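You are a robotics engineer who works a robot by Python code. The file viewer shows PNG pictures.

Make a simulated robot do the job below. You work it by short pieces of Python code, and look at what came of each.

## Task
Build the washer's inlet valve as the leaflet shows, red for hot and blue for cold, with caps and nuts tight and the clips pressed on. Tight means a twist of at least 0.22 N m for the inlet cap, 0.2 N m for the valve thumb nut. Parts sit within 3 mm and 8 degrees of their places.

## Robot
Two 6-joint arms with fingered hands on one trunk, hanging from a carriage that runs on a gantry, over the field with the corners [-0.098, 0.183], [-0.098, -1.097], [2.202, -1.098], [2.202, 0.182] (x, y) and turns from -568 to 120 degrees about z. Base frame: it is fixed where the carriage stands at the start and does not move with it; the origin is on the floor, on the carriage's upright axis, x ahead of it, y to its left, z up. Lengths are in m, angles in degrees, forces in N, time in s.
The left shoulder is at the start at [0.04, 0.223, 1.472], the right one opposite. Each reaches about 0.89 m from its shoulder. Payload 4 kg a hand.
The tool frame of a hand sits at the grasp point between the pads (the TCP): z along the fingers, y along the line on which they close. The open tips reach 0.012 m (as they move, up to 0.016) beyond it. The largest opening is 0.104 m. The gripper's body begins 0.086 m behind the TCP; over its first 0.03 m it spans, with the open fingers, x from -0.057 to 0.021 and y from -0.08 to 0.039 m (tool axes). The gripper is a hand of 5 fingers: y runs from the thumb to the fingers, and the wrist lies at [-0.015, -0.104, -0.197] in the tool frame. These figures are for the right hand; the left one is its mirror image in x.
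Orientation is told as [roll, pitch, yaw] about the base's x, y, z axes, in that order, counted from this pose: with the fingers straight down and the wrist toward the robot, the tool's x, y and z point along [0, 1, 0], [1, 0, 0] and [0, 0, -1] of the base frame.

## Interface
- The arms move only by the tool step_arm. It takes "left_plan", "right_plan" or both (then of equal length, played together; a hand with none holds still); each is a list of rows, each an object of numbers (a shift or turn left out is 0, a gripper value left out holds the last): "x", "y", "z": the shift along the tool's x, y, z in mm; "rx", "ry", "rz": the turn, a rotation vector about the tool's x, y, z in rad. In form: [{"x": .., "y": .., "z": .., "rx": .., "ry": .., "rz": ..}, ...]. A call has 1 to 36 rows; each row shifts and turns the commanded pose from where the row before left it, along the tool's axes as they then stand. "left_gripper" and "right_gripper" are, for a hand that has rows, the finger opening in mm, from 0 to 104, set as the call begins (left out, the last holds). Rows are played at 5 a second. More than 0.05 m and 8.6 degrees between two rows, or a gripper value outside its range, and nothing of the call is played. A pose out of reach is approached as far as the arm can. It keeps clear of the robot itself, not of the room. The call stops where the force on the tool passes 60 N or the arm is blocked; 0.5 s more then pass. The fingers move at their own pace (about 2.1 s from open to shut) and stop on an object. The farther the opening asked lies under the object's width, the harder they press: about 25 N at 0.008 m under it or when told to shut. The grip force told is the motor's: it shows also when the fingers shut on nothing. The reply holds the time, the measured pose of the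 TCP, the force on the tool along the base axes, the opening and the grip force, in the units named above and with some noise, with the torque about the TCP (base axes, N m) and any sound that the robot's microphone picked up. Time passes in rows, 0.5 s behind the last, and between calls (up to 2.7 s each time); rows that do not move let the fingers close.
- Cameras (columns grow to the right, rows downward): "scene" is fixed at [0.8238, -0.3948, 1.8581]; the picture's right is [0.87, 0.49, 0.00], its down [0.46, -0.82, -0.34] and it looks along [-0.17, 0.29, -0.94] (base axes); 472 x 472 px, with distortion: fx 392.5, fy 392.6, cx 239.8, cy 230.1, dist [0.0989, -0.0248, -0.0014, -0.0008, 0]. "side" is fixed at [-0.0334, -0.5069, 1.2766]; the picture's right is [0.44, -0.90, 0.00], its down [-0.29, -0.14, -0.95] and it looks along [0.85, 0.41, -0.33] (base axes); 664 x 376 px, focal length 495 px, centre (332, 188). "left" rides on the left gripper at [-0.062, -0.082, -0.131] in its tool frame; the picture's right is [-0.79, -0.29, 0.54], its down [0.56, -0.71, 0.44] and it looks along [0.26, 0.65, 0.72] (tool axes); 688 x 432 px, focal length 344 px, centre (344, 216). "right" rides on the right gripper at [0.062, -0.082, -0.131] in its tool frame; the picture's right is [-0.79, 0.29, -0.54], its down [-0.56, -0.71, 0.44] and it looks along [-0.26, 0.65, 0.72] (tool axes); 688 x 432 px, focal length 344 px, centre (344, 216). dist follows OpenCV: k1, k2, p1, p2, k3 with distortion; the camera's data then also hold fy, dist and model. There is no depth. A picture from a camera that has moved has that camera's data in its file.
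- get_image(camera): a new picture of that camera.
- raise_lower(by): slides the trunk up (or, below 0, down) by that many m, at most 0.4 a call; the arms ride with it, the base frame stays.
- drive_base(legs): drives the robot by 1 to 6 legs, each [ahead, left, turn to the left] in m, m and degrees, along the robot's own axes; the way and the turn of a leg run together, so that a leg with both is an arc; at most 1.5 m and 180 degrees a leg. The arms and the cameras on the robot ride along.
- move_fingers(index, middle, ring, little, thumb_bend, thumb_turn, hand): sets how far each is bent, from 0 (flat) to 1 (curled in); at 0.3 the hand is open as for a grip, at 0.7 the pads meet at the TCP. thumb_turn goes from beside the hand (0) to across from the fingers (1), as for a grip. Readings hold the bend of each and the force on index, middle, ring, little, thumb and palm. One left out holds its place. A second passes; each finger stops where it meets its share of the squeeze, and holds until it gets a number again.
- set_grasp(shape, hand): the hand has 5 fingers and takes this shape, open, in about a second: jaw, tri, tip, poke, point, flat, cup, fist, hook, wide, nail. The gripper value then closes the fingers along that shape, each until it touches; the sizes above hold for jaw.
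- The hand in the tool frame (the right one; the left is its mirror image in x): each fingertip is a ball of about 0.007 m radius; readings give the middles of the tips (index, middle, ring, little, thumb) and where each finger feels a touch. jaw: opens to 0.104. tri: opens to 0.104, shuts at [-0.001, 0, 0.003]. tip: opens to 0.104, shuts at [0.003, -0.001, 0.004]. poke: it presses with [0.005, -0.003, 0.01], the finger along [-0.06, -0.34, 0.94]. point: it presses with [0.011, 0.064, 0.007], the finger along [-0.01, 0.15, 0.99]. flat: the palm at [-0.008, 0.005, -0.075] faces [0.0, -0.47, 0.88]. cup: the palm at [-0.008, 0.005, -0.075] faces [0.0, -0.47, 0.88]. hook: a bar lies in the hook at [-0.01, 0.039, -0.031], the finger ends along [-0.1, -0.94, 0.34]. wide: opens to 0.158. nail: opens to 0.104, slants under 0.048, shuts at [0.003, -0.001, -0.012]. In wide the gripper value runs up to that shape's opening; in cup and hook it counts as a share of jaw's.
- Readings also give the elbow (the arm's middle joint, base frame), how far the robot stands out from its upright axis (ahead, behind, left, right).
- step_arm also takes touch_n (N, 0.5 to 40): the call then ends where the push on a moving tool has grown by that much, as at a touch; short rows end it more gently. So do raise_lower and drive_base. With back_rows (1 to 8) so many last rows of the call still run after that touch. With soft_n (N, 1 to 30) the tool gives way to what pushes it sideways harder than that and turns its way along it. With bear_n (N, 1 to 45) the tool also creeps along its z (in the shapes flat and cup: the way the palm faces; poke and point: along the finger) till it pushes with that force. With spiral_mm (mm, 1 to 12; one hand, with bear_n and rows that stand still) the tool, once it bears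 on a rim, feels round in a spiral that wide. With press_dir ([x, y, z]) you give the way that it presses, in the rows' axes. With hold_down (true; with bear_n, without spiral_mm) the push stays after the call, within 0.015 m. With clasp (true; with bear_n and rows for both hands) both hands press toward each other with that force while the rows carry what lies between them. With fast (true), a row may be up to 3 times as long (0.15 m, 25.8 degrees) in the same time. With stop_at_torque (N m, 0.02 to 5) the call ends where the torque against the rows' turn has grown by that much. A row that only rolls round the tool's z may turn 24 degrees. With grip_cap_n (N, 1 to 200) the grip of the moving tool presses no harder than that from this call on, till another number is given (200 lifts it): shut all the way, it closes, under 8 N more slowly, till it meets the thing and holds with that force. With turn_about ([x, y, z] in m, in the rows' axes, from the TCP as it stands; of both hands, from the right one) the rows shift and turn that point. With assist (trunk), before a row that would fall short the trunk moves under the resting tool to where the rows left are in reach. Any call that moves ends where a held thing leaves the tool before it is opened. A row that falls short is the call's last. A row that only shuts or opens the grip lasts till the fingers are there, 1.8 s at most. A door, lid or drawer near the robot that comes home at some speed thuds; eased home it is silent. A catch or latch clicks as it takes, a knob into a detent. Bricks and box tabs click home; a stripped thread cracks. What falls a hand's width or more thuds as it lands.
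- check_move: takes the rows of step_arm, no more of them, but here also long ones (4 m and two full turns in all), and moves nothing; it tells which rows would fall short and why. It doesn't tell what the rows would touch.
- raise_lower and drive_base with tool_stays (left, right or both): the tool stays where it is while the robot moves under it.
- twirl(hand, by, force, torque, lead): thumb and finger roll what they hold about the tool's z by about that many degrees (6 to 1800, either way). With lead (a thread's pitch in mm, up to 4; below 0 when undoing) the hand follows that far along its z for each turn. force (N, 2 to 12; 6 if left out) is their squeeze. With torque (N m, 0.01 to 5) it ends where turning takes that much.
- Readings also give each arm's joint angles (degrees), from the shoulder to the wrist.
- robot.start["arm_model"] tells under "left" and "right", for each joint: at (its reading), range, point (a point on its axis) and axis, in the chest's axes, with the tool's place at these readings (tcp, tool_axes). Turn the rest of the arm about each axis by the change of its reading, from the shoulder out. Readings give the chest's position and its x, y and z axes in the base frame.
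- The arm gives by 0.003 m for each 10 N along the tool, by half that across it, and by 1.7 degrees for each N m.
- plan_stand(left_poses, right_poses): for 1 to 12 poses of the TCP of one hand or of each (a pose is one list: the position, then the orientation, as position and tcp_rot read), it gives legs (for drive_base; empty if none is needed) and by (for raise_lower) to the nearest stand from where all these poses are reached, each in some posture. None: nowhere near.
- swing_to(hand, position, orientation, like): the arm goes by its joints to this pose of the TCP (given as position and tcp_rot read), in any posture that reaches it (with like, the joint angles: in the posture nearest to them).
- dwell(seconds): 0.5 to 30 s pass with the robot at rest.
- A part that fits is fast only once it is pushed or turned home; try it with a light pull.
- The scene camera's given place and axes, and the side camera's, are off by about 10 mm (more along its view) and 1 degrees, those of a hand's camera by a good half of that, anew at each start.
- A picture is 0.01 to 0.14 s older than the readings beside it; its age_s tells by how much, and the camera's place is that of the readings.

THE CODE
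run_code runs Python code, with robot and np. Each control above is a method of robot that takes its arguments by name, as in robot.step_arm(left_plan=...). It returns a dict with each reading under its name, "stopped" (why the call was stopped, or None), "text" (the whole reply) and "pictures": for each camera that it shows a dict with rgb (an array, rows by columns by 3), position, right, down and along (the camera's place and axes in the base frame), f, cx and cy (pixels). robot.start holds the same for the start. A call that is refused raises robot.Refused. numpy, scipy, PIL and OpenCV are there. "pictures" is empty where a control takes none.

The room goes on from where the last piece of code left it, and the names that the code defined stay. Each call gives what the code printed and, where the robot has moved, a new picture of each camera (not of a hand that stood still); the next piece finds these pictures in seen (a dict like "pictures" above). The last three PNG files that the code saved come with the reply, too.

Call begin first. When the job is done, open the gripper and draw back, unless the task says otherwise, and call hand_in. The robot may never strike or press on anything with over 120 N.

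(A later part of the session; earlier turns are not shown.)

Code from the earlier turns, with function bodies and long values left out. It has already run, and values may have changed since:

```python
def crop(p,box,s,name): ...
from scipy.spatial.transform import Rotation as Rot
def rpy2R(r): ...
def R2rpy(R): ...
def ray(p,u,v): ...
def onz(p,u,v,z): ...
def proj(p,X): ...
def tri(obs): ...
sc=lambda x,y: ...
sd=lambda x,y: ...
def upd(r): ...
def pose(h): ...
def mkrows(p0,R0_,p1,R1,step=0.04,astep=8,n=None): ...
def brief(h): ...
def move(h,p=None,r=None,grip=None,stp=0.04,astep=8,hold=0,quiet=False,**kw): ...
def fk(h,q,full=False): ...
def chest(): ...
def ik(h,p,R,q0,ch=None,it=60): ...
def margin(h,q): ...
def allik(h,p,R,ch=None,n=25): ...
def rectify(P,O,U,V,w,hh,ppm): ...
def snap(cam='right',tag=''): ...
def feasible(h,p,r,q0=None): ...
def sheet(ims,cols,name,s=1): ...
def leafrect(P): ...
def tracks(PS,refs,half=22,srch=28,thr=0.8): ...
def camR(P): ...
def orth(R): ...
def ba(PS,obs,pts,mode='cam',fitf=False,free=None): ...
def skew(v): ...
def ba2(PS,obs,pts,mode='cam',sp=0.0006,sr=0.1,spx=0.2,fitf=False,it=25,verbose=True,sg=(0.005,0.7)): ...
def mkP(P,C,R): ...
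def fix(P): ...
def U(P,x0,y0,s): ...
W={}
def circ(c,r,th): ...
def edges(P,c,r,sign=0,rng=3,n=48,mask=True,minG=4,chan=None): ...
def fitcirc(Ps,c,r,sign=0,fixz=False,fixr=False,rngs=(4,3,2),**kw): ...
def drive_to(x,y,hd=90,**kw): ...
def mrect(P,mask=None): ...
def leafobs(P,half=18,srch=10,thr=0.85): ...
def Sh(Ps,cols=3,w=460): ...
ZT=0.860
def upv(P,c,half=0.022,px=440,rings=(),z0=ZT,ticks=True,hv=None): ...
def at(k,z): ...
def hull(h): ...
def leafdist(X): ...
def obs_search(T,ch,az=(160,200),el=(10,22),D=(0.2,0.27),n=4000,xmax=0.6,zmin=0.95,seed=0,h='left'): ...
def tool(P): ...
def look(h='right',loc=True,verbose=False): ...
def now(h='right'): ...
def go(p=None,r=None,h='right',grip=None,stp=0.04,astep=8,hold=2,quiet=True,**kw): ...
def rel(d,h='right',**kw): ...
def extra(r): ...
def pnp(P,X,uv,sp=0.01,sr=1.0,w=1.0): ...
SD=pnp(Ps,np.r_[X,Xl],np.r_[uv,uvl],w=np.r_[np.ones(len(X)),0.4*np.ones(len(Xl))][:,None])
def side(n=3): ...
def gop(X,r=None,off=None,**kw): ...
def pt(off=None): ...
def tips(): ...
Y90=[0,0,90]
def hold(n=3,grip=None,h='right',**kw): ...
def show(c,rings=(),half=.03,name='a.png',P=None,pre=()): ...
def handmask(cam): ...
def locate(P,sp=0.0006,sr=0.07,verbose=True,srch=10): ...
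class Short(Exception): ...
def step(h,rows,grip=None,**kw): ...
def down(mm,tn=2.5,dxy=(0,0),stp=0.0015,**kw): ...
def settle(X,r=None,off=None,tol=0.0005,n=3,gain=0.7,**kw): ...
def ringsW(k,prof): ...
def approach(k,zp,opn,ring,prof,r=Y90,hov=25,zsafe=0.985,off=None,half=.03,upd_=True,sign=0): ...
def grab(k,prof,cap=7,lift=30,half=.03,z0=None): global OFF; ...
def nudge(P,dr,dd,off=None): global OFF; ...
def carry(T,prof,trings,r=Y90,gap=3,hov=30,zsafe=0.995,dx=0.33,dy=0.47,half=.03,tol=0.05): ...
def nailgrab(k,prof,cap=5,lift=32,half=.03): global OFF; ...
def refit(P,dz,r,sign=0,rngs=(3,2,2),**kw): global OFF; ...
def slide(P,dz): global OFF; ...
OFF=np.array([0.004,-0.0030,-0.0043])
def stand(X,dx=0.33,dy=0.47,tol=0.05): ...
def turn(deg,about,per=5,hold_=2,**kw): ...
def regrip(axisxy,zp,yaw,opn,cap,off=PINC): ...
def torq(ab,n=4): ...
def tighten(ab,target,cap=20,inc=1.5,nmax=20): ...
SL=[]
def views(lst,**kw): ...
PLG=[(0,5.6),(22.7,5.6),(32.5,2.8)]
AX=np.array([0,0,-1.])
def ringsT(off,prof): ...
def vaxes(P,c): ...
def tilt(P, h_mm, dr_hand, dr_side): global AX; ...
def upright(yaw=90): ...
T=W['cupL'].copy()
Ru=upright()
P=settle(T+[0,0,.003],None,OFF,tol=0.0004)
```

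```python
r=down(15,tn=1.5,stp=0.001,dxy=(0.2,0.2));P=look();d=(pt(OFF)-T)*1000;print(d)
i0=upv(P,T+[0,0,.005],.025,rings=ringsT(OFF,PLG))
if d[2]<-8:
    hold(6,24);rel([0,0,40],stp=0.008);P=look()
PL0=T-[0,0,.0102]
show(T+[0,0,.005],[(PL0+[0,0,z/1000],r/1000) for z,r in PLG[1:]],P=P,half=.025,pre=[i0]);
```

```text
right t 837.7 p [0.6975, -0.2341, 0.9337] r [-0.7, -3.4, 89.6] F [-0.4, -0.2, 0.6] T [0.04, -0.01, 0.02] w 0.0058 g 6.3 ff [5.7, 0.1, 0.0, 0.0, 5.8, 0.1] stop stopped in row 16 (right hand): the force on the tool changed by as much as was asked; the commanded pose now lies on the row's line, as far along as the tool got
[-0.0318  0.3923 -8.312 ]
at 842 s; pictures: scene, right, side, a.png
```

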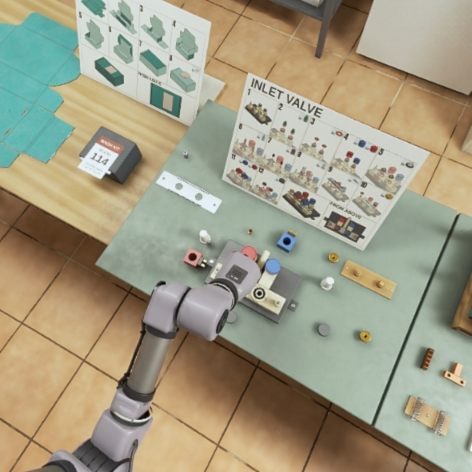

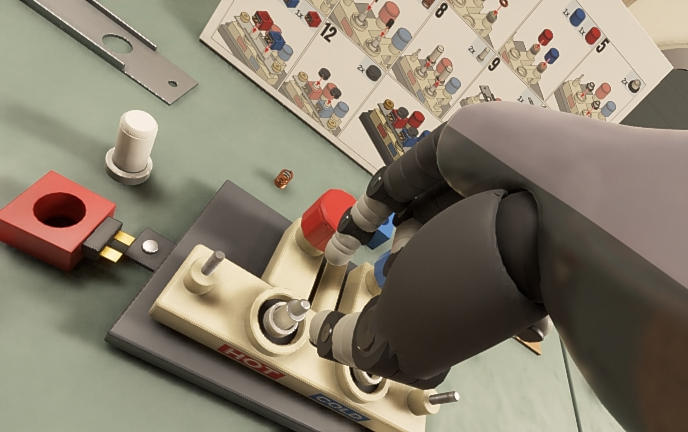

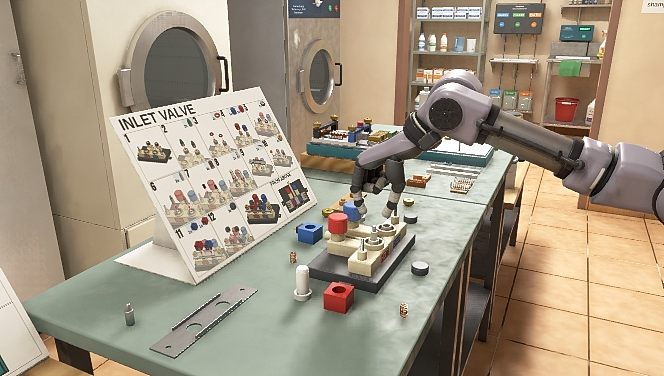

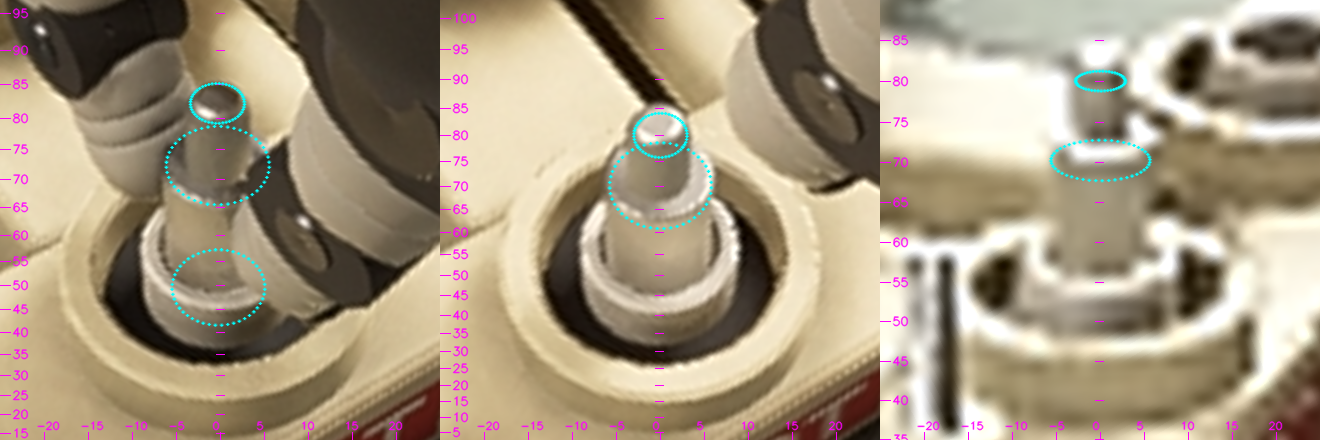

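```python
s=Sh(SL);print('wash-kit leaflet corner',tri([s(153,932),s(696,991),s(1199,976)]))
go(now()[0]+[0,0,.02],Y90)
stand(W['plA'],dx=0.31,dy=0.50);look();print(now()[0])
```

```text
wash-kit leaflet corner (array([0.357 , 0.0842, 0.8674]), [7.2, 7.4, 3.1])
base [0.0827, -0.7127, 1.4135] None
base [0.0839, -0.4834, 1.4142] None
[ 0.4252 -0.0046  0.9933]
at 847 s; pictures: scene, right, left, side
```

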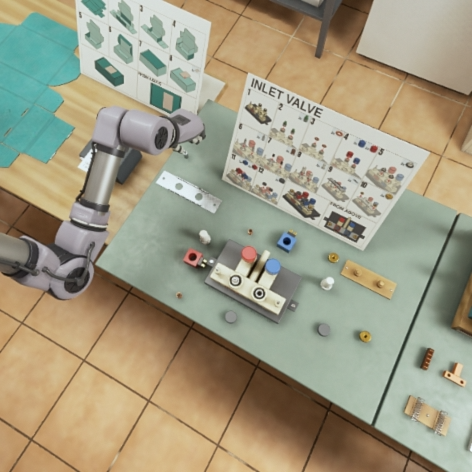

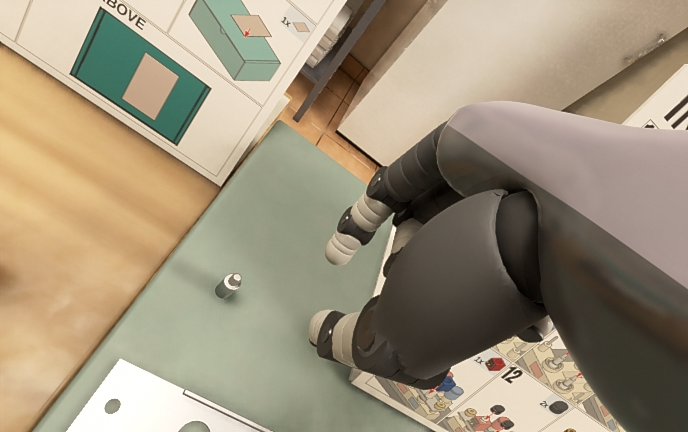

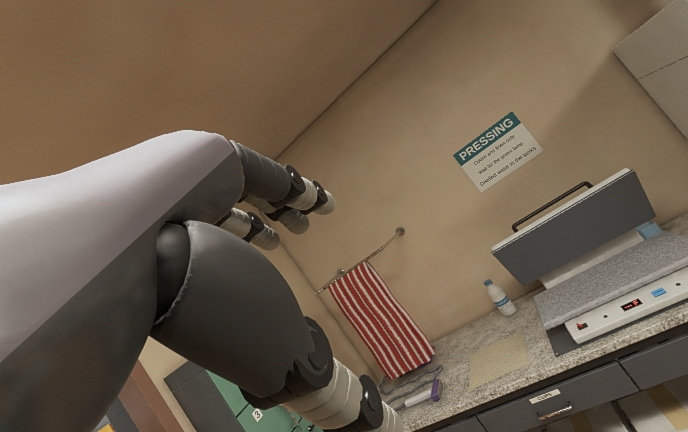

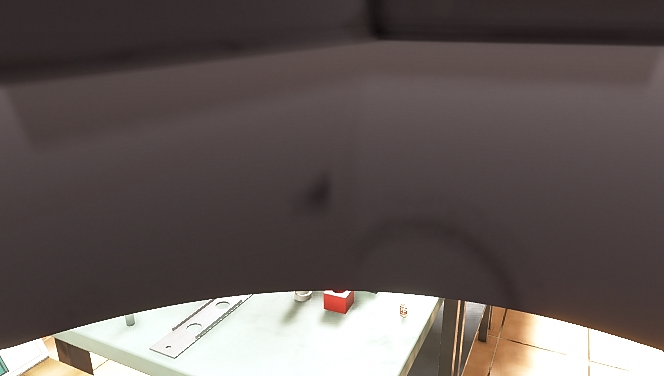

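```python
AX=np.array([0,0,-1.])
approach('plA',19.5,23,(22.7,5.6),PLG,zsafe=0.97,half=.025);brief('right')
```

```text
fit shift [0.32 0.64 0.  ] res 0.2
settled err mm [-0.42  0.12 -0.59] rpy [ 0.01 -0.13 90.13]
settled err mm [ 0.49 -0.87  0.24] rpy [ 0.01 -0.15 90.2 ]
(array([0.0066, 0.0179, 0.0047]), array([-0.0007, -0.0201,  0.0033]))
right t 855.5 p [0.3969, 0.0189, 0.8832] r [0.0, -0.1, 90.2] F [0.4, -0.3, 0.6] T [0.02, 0.04, 0.03] w 0.0224 g 0.1 ff [0.0, 0.1, 0.0, 0.0, 0.0, 0.0] stop None
at 855 s; pictures: scene, right, side, a.png
```

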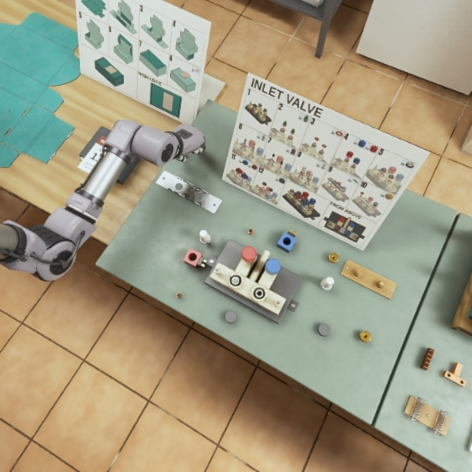

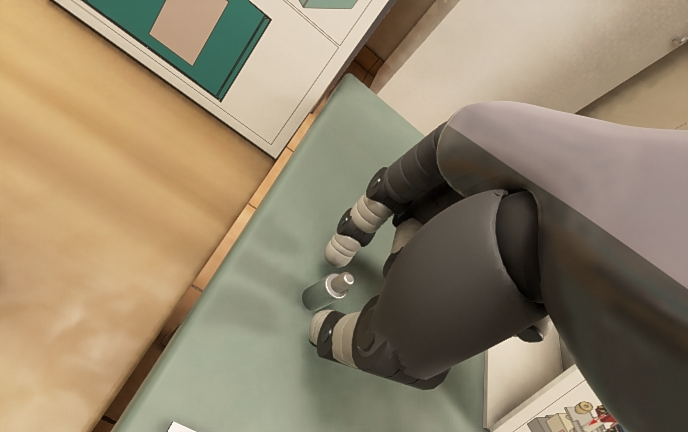

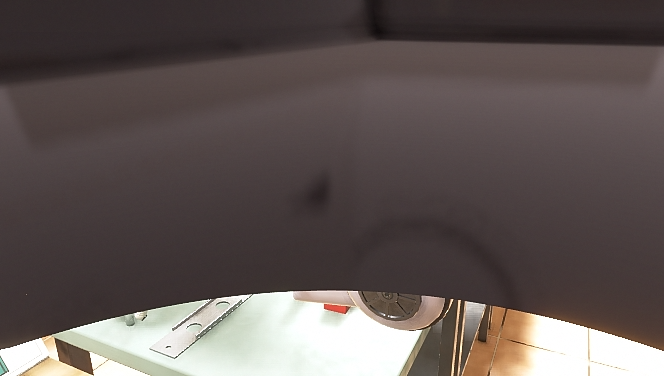

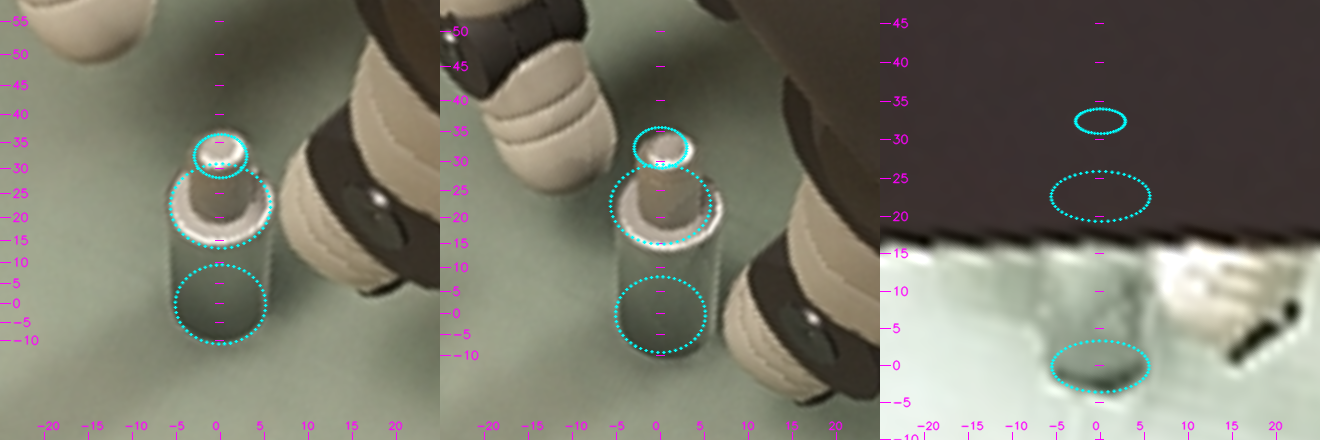

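```python
PLG=[(0,5.7),(22.9,5.7),(32.6,2.8)]
P=grab('plA',PLG,cap=6,half=.025)
OFF=np.array([0.0033,-0.0005,OFF[2]])
T=W['cupR'].copy()
P=carry(T,PLG,[(T,.00645)],zsafe=1.0,dx=0.34,dy=0.48,half=.025,gap=4,hov=20)
show(T+[0,0,.018],ringsT(OFF,PLG)+[(T,.00645)],P=P,half=.025,name='c.png');
```

```text
right t 857.9 p [0.3969, 0.0189, 0.8832] r [0.0, -0.1, 90.2] F [-0.1, -0.1, -0.7] T [0.03, 0.02, -0.01] w 0.0084 g 6.0 ff [5.5, 0.0, 0.0, 0.0, 5.3, 0.0] stop None
(array([0.006 , 0.0078, 0.0043]), array([ 0.    , -0.0131,  0.0029])) ['right_touch: [[0.0062, 0.0025, 0.0039], -, -, -, [0.0042, -0.0079, 0.0031]]']
OFF [0.0037 0.     0.0233]
right t 859.1 p [0.3961, 0.0199, 0.9117] r [0.0, -0.1, 90.2] F [0.3, -0.5, 0.1] T [-0.01, -0.02, -0.04] w 0.0084 g 5.7 ff [5.4, 0.0, 0.1, 0.0, 5.3, 0.0] stop None
base [0.0829, -0.7166, 1.4143] None
base [0.4182, -0.7123, 1.4146] None
loc n 53 2 d [ 0.12  0.21 -0.23] [ 0.04 -0.08 -0.  ]
settled err mm [ 0.36 -0.39 -0.42] rpy [ 0.01 -0.15 90.15]
settled err mm [-0.34 -0.84 -0.05] rpy [ 0.01 -0.18 90.21]
right t 872.1 p [0.7627, -0.236, 0.945] r [0.1, -0.2, 90.2] F [0.1, -0.3, -0.1] T [0.01, 0.0, -0.01] w 0.0059 g 5.7 ff [5.8, 0.0, 0.0, 0.1, 5.6, 0.0] stop None
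at 872 s; pictures: scene, right, left, side, b.png, a.png, c.png
```

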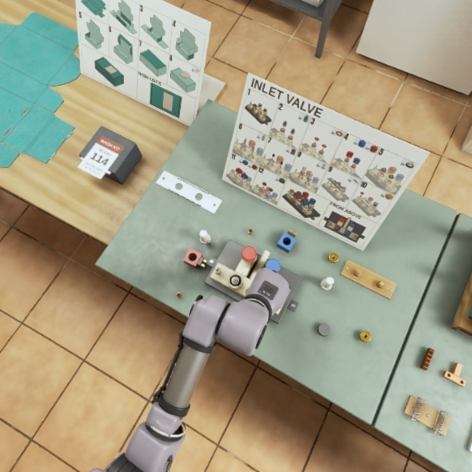

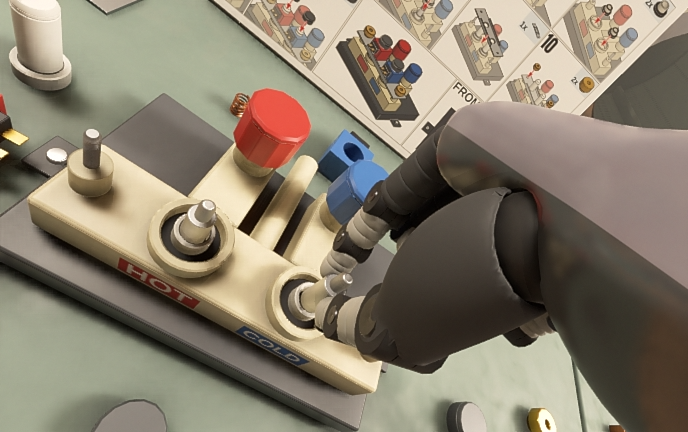

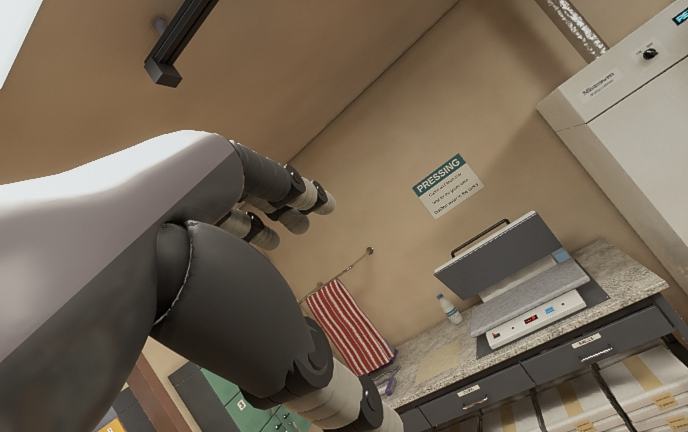

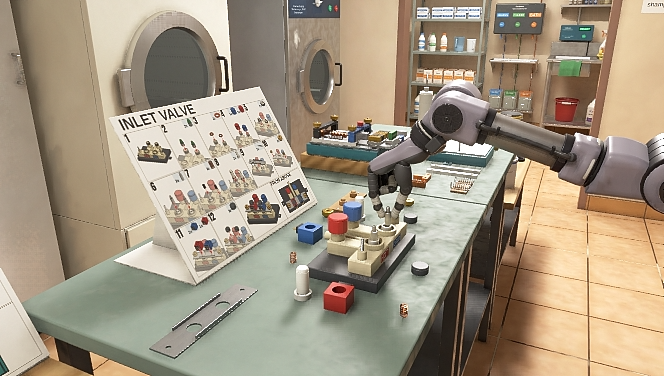

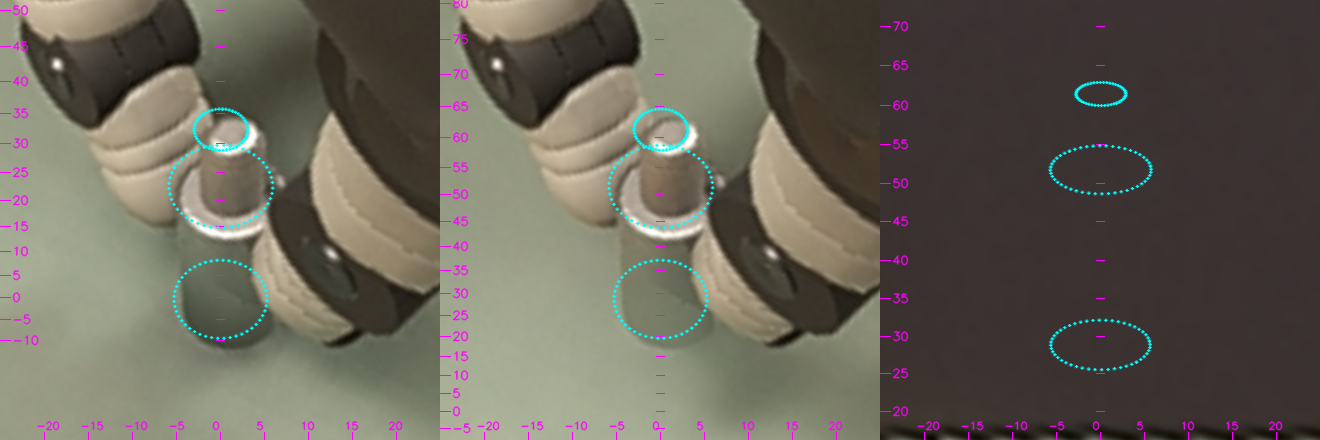

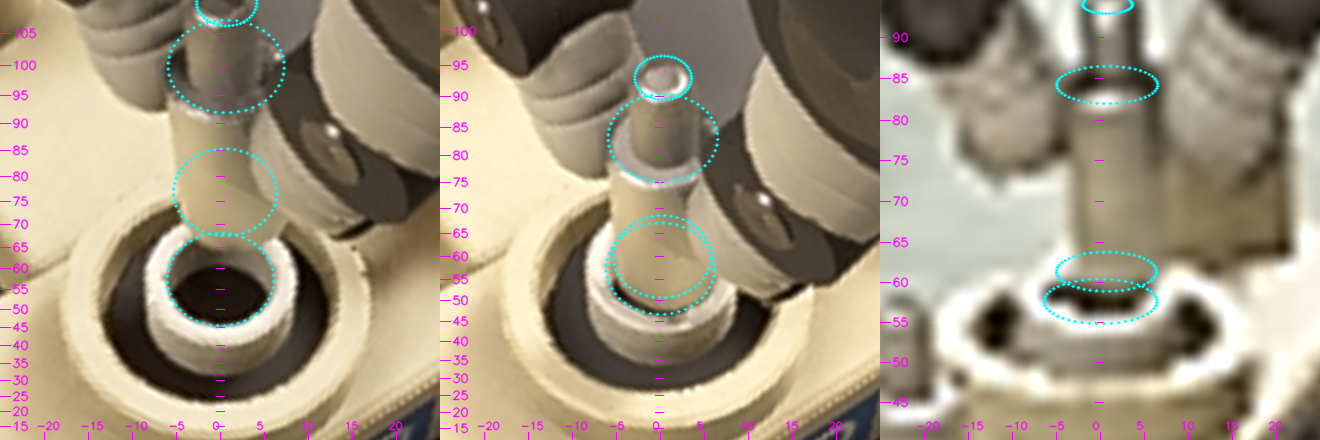

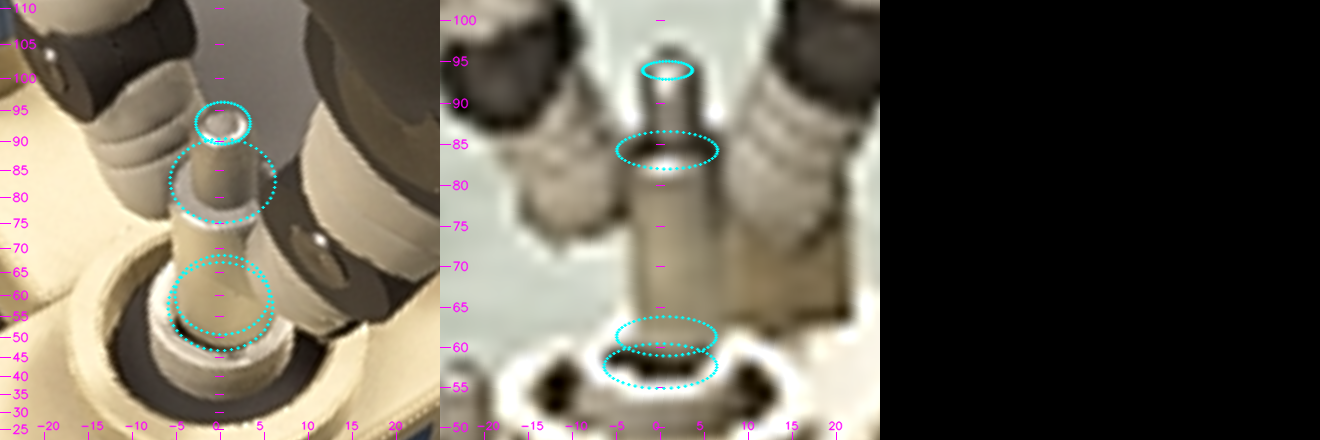

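```python
nudge(P,1.0,1.5);tilt(P,32,-0.85,-1.5)
Ru=upright();print(R2rpy(Ru))
gop(T+[0,0,.004],Ru,OFF,stp=0.003,astep=1.5);P=settle(T+[0,0,.003],None,OFF,tol=0.0004)
show(T+[0,0,.015],ringsT(OFF,PLG)+[(T,.00645)],P=P,half=.025);brief('right')
```

```text
OFF [ 0.0035 -0.0025  0.0233]
AX [-0.0033  0.0505 -0.9987] 2.901714424993013
[-0.1897 -2.8955 90.0048]
settled err mm [ 0.23  0.27 -0.12] rpy [-0.21 -2.42 89.65]
right t 875.1 p [0.7634, -0.232, 0.9443] r [-0.2, -2.3, 89.6] F [0.2, 0.2, 0.0] T [0.01, 0.01, 0.02] w 0.0059 g 5.9 ff [5.9, 0.0, 0.0, 0.0, 5.7, 0.0] stop None
at 875 s; pictures: scene, side, a.png
```

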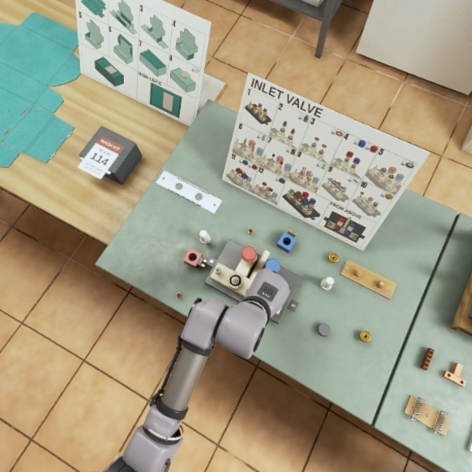

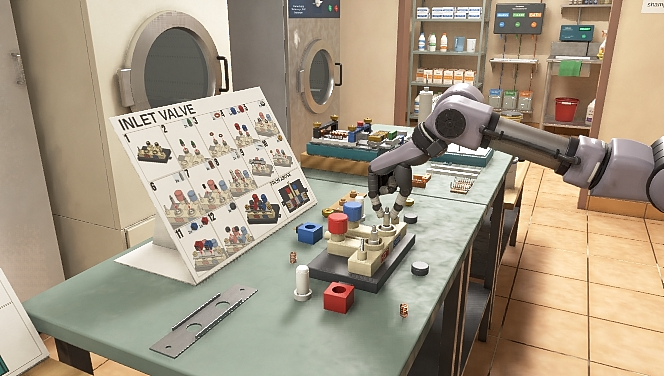

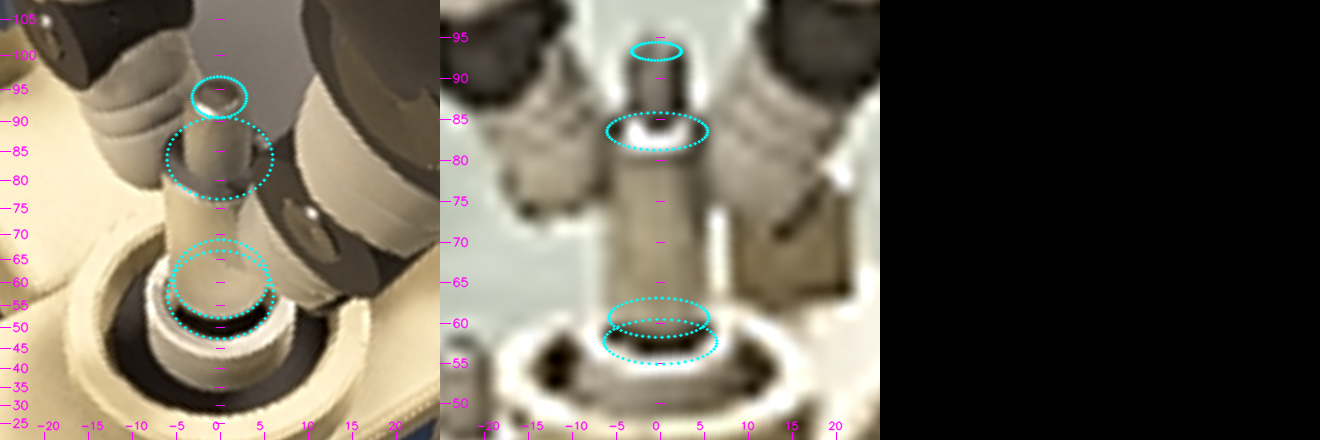

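```python
r=down(15,tn=1.5,stp=0.001,dxy=(0,-0.2));P=look();d=(pt(OFF)-T)*1000;print(d)
if d[2]<-7:
    hold(6,24);rel([0,0,45],stp=0.008);P=look();AX=np.array([0,0,-1.])
    VR=[P]+views([([0.80,-0.245,0.99],[0,0,90]),([0.79,-0.26,0.99],[0,0,60]),([0.78,-0.19,0.995],[0,0,120]),([0.74,-0.22,0.995],[0,0,90])])
    for k in 'LR':
        c,rr,e,n=fitcirc(VR,W['cup'+k]+[0,0,.0147],.0057,0,rngs=(3,2,2));print(k,(c-W['seat'+k])*1000,rr,e,n);W['sh'+k]=c
        print(' pin',(fitcirc(VR,c+[0,0,.0095],.0027,0,rngs=(2,2))[0]-W['seat'+k])*1000,' cup',(fitcirc(VR,W['cup'+k],.0091,-1,rngs=(2,2))[0]-W['seat'+k])*1000)
    Q=side()
    sheet([upv(P,W['sh'+k],.02,rings=[(W['sh'+k],.0057),(W['sh'+k]+[0,0,.0095],.0028),(W['cup'+k],.009)]) for k in 'LR' for P in(VR[1],VR[3],Q)],3,'a.png')
```

```text
right t 878.8 p [0.7632, -0.2334, 0.932] r [-0.2, -2.3, 89.6] F [1.4, -0.3, 1.6] T [0.04, 0.02, 0.0] w 0.0055 g 6.0 ff [5.4, 0.0, 0.0, 0.0, 5.3, 0.0] stop stopped in row 16 (right hand): the force on the tool changed by as much as was asked; the commanded pose now lies on the row's line, as far along as the tool got
[-0.0588 -0.6459 -8.3276]
L [-0.828  -1.2132 20.5909] 0.005734528101040147 0.49371185975707915 5
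 pin [-0.7811 -0.8279 29.7027]  cup [-0.5489 -0.7323  4.4319]
R [-0.2318 -1.5789 20.852 ] 0.0057791052837399244 0.45976838959907707 5
 pin [-0.2605 -1.023  29.0557]  cup [-0.1234 -0.9493  4.4654]
at 890 s; pictures: scene, right, side, a.png
```

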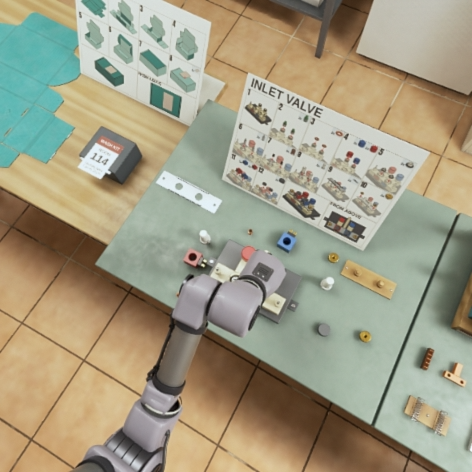

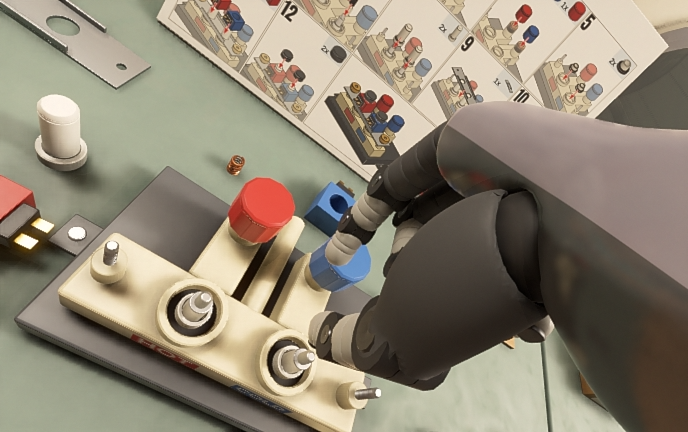

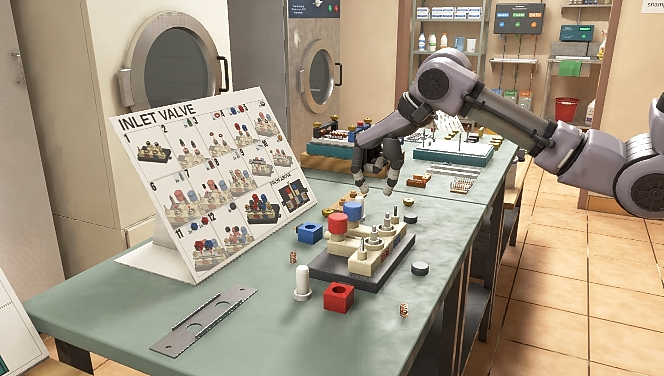

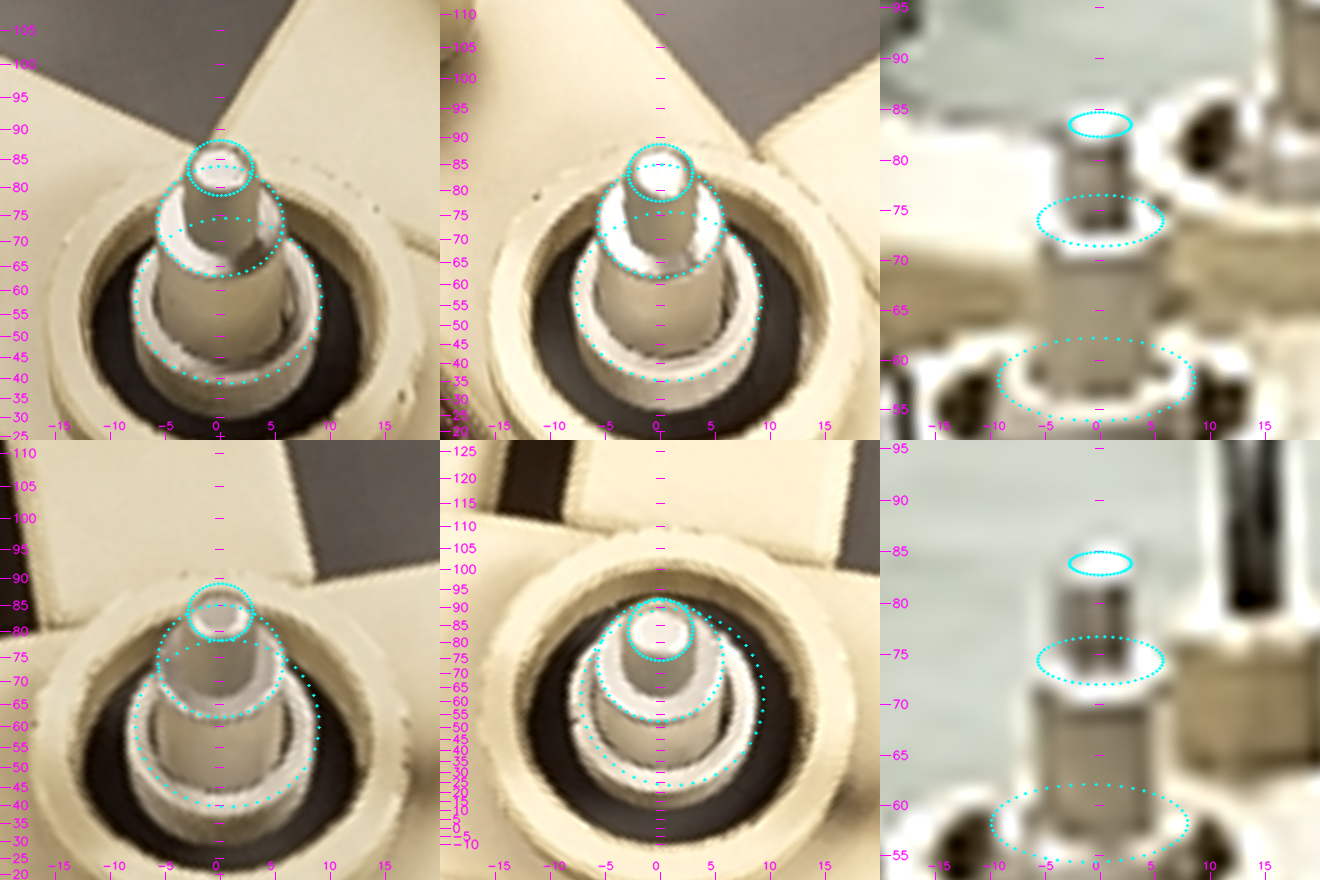

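```python
W['pinL']=np.r_[W['seatL'][:2]+[-0.00065,-0.00075],ZT+0.0827];W['pinR']=np.r_[W['seatR'][:2]+[-0.00015,-0.0009],ZT+0.0827]
SPR=[(0.6,5.9),(16,5.9),(16,4.5)]
stand(W['sprA'],dx=0.33,dy=0.45);look()
approach('sprA',11,24,(16,5.9),SPR,zsafe=0.98,half=.02,upd_=False);brief('right')
```

```text
base [0.4181, -0.7772, 1.4154] None
base [0.2567, -0.7771, 1.4134] None
fit shift [-0.13  0.87 -0.  ] res 0.39
settled err mm [-0.4  -0.03  0.09] rpy [ 0.05  0.03 90.35]
settled err mm [-0.34  0.    0.  ] rpy [-0.    0.07 90.27]
(array([0.0074, 0.0185, 0.0043]), array([-0.0004, -0.0191,  0.0022]))
right t 900.1 p [0.5869, -0.3258, 0.874] r [0.0, 0.1, 90.3] F [0.0, 0.3, -0.8] T [0.02, 0.01, -0.02] w 0.0253 g 0.0 ff [0.0, 0.0, 0.0, 0.0, 0.0, 0.0] stop None
at 900 s; pictures: scene, right, left, side, a.png
```

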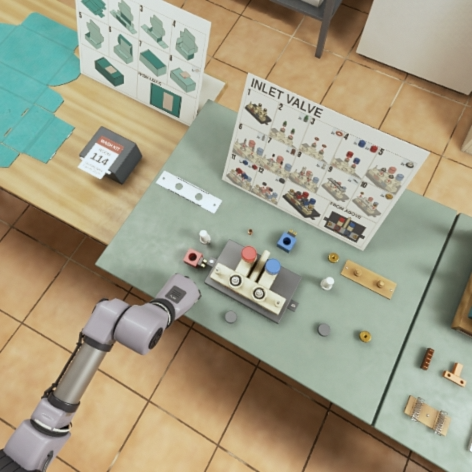

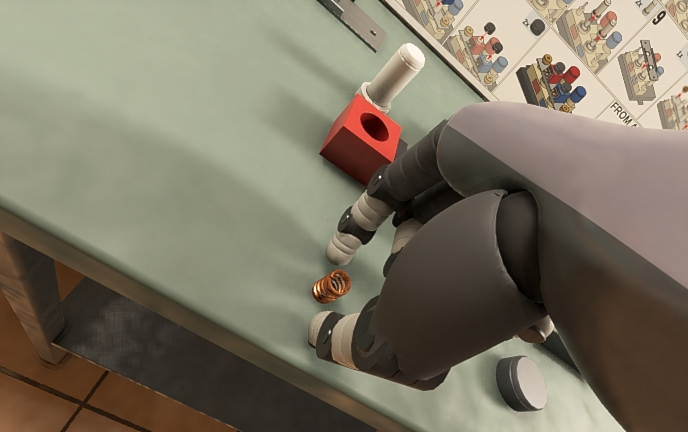

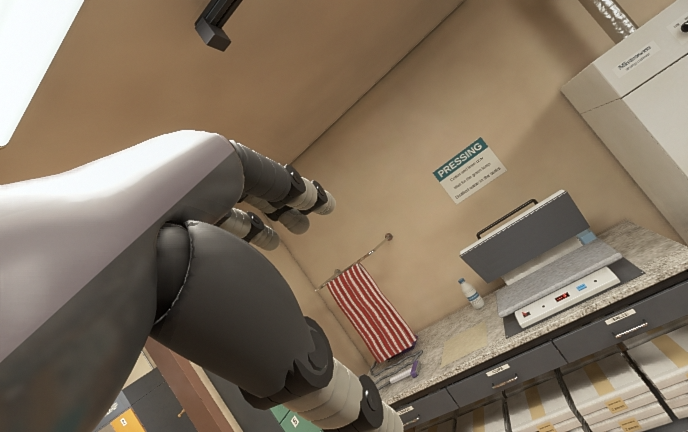

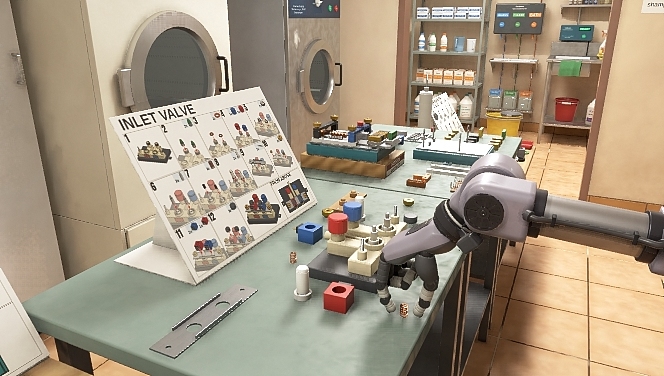

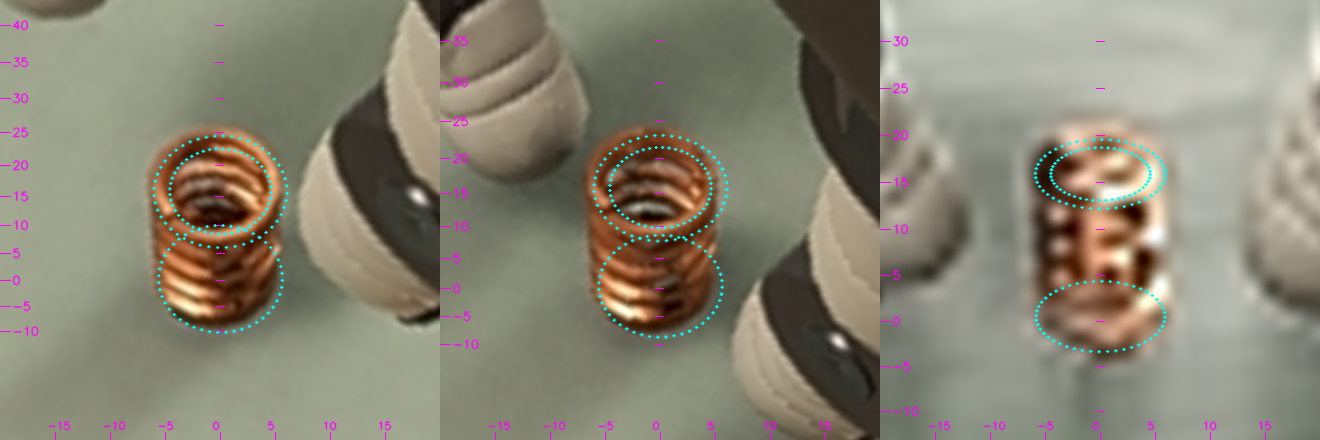

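```python
W['sprA'][:2]+=[-0.0001,0.0011];rel([0.2,1.0,0.3])
SPR=[(0.6,5.9),(16.3,5.9),(16.3,4.4)]
P=grab('sprA',SPR,cap=5,half=.02)
```

```text
right t 902.8 p [0.5894, -0.3249, 0.8734] r [0.0, 0.0, 90.3] F [0.5, -0.1, 0.6] T [0.01, 0.0, -0.01] w 0.0068 g 3.4 ff [3.1, 0.0, 0.0, 0.0, 3.3, 0.0] stop None
(array([0.0062, 0.0104, 0.0031]), array([-0.0013, -0.0109,  0.0025])) ['right_touch: [[0.0057, 0.0053, 0.0041], -, -, -, [0.0027, -0.0055, 0.0035]]']
OFF [ 0.0037 -0.0009  0.0141]
right t 904.2 p [0.5874, -0.3258, 0.9055] r [0.0, 0.0, 90.3] F [-0.1, 0.2, 0.1] T [-0.01, 0.0, -0.02] w 0.0068 g 3.0 ff [3.1, 0.0, 0.1, 0.0, 3.3, 0.0] stop None
at 904 s; pictures: scene, right, side, b.png
```

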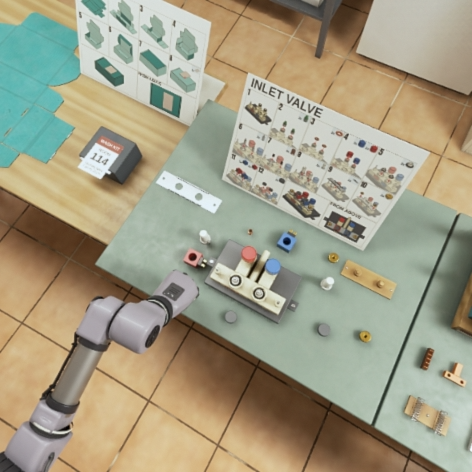

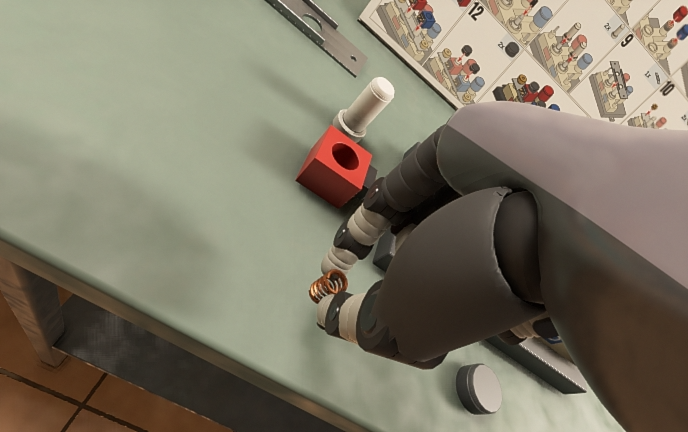

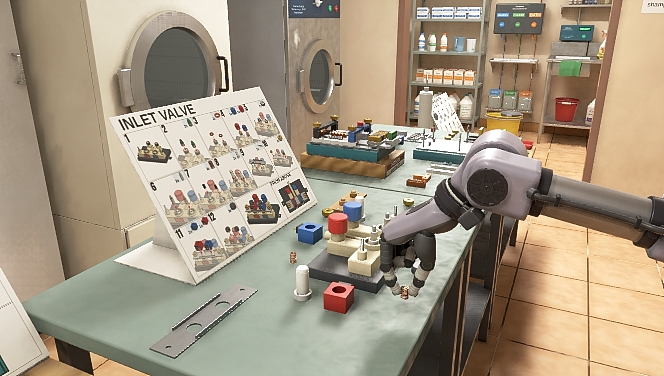

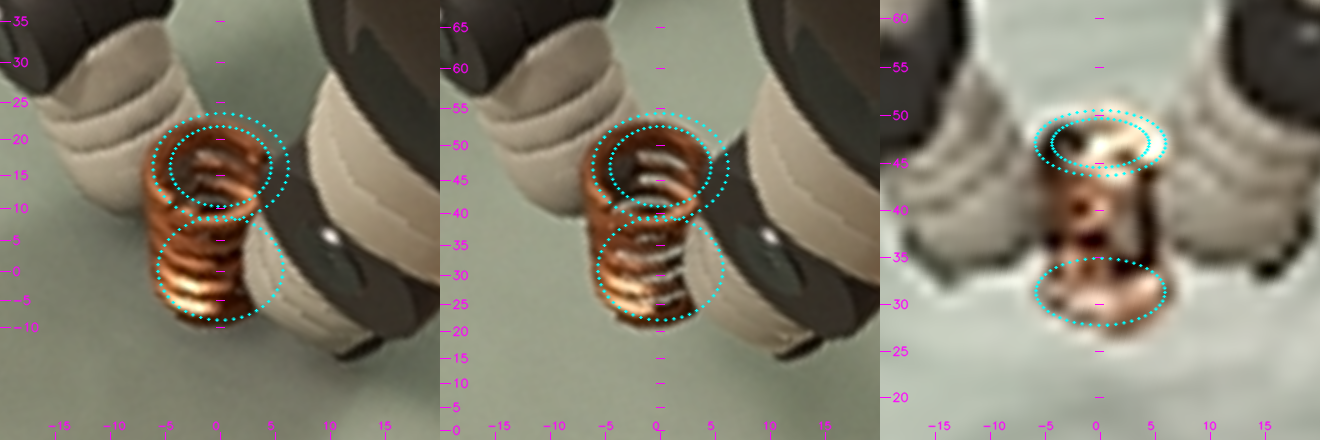

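```python
nudge(P,-1.1,0.6)
T=W['pinL'].copy()
P=carry(T,SPR,[(T,.0028),(T-[0,0,.0097],.0057)],zsafe=0.995,dx=0.34,dy=0.48,half=.02,gap=3,hov=15)
```

```text
OFF [ 0.005  -0.0009  0.0141]
base [0.3556, -0.7765, 1.413] None
base [0.3531, -0.7143, 1.4148] None
loc n 64 1 d [-0.13 -0.74 -0.08] [-0.   -0.07  0.03]
settled err mm [-0.54 -0.37  0.09] rpy [ 0.06  0.06 89.87]
settled err mm [ 0.38  0.09 -0.11] rpy [ 0.07  0.04 89.9 ]
right t 914.5 p [0.6987, -0.2336, 0.9599] r [0.2, 0.1, 89.9] F [0.4, 0.6, 0.1] T [0.01, 0.01, -0.01] w 0.0076 g 2.9 ff [3.1, 0.0, 0.1, 0.0, 3.0, 0.0] stop None
at 914 s; pictures: scene, right, left, side, a.png
```

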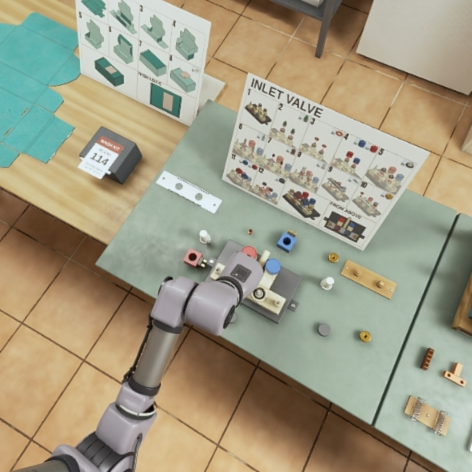

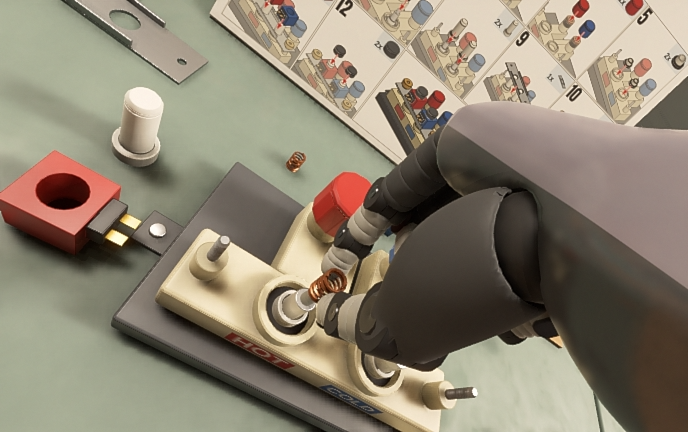

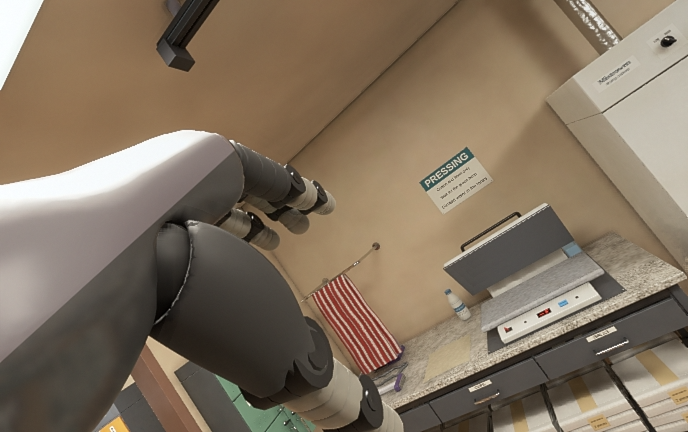

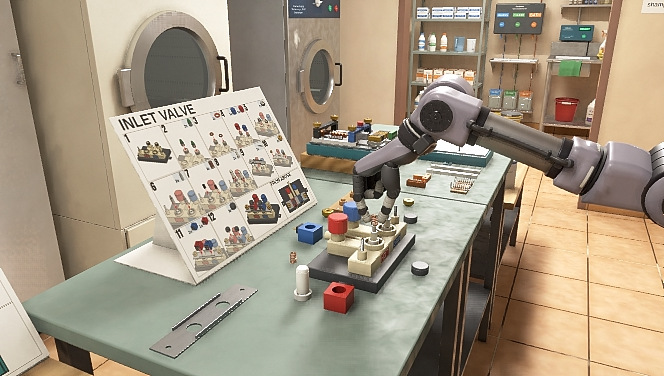

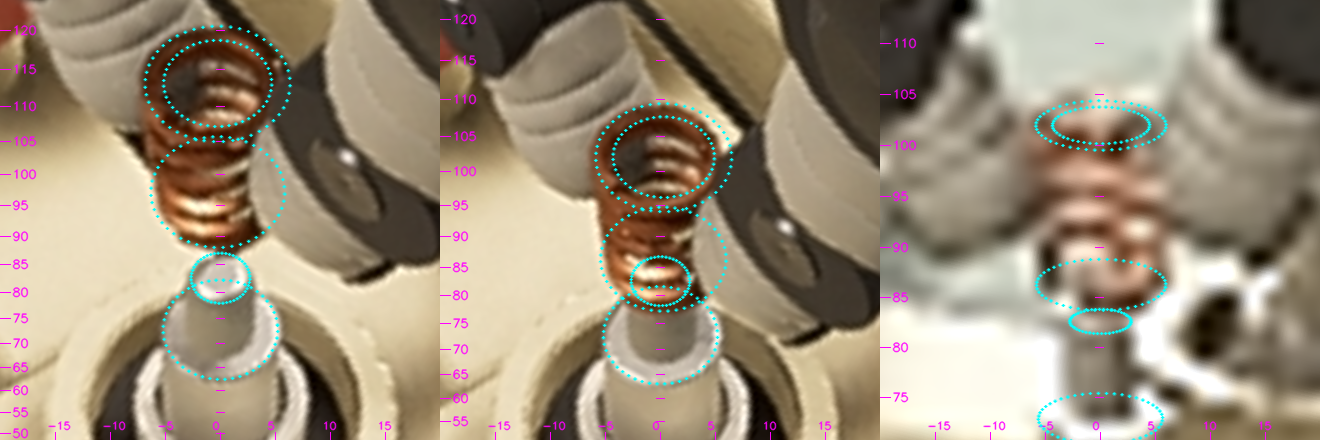

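```python
r=down(14.5,tn=1.3,stp=0.001,dxy=(-0.2,0));P=look();d=(pt(OFF)-T)*1000;print(d)
i0=upv(P,T,.02,rings=ringsT(OFF,SPR))
if d[2]<-7.5:
    hold(6,24);rel([0,0,35],stp=0.008);P=look()
show(T,[(T+[0,0,.0066],.0059)],P=P,half=.02,pre=[i0]);
```

```text
right t 917.8 p [0.6993, -0.2322, 0.9479] r [0.2, 0.1, 89.9] F [0.8, -0.6, 1.2] T [-0.01, 0.05, 0.0] w 0.0078 g 3.0 ff [3.2, 0.0, 0.1, 0.0, 3.3, 0.0] stop stopped in row 14 (right hand): the force on the tool changed by as much as was asked; the commanded pose now lies on the row's line, as far along as the tool got
[ 0.0613  0.6861 -8.7073]
at 922 s; pictures: scene, right, side, a.png
```

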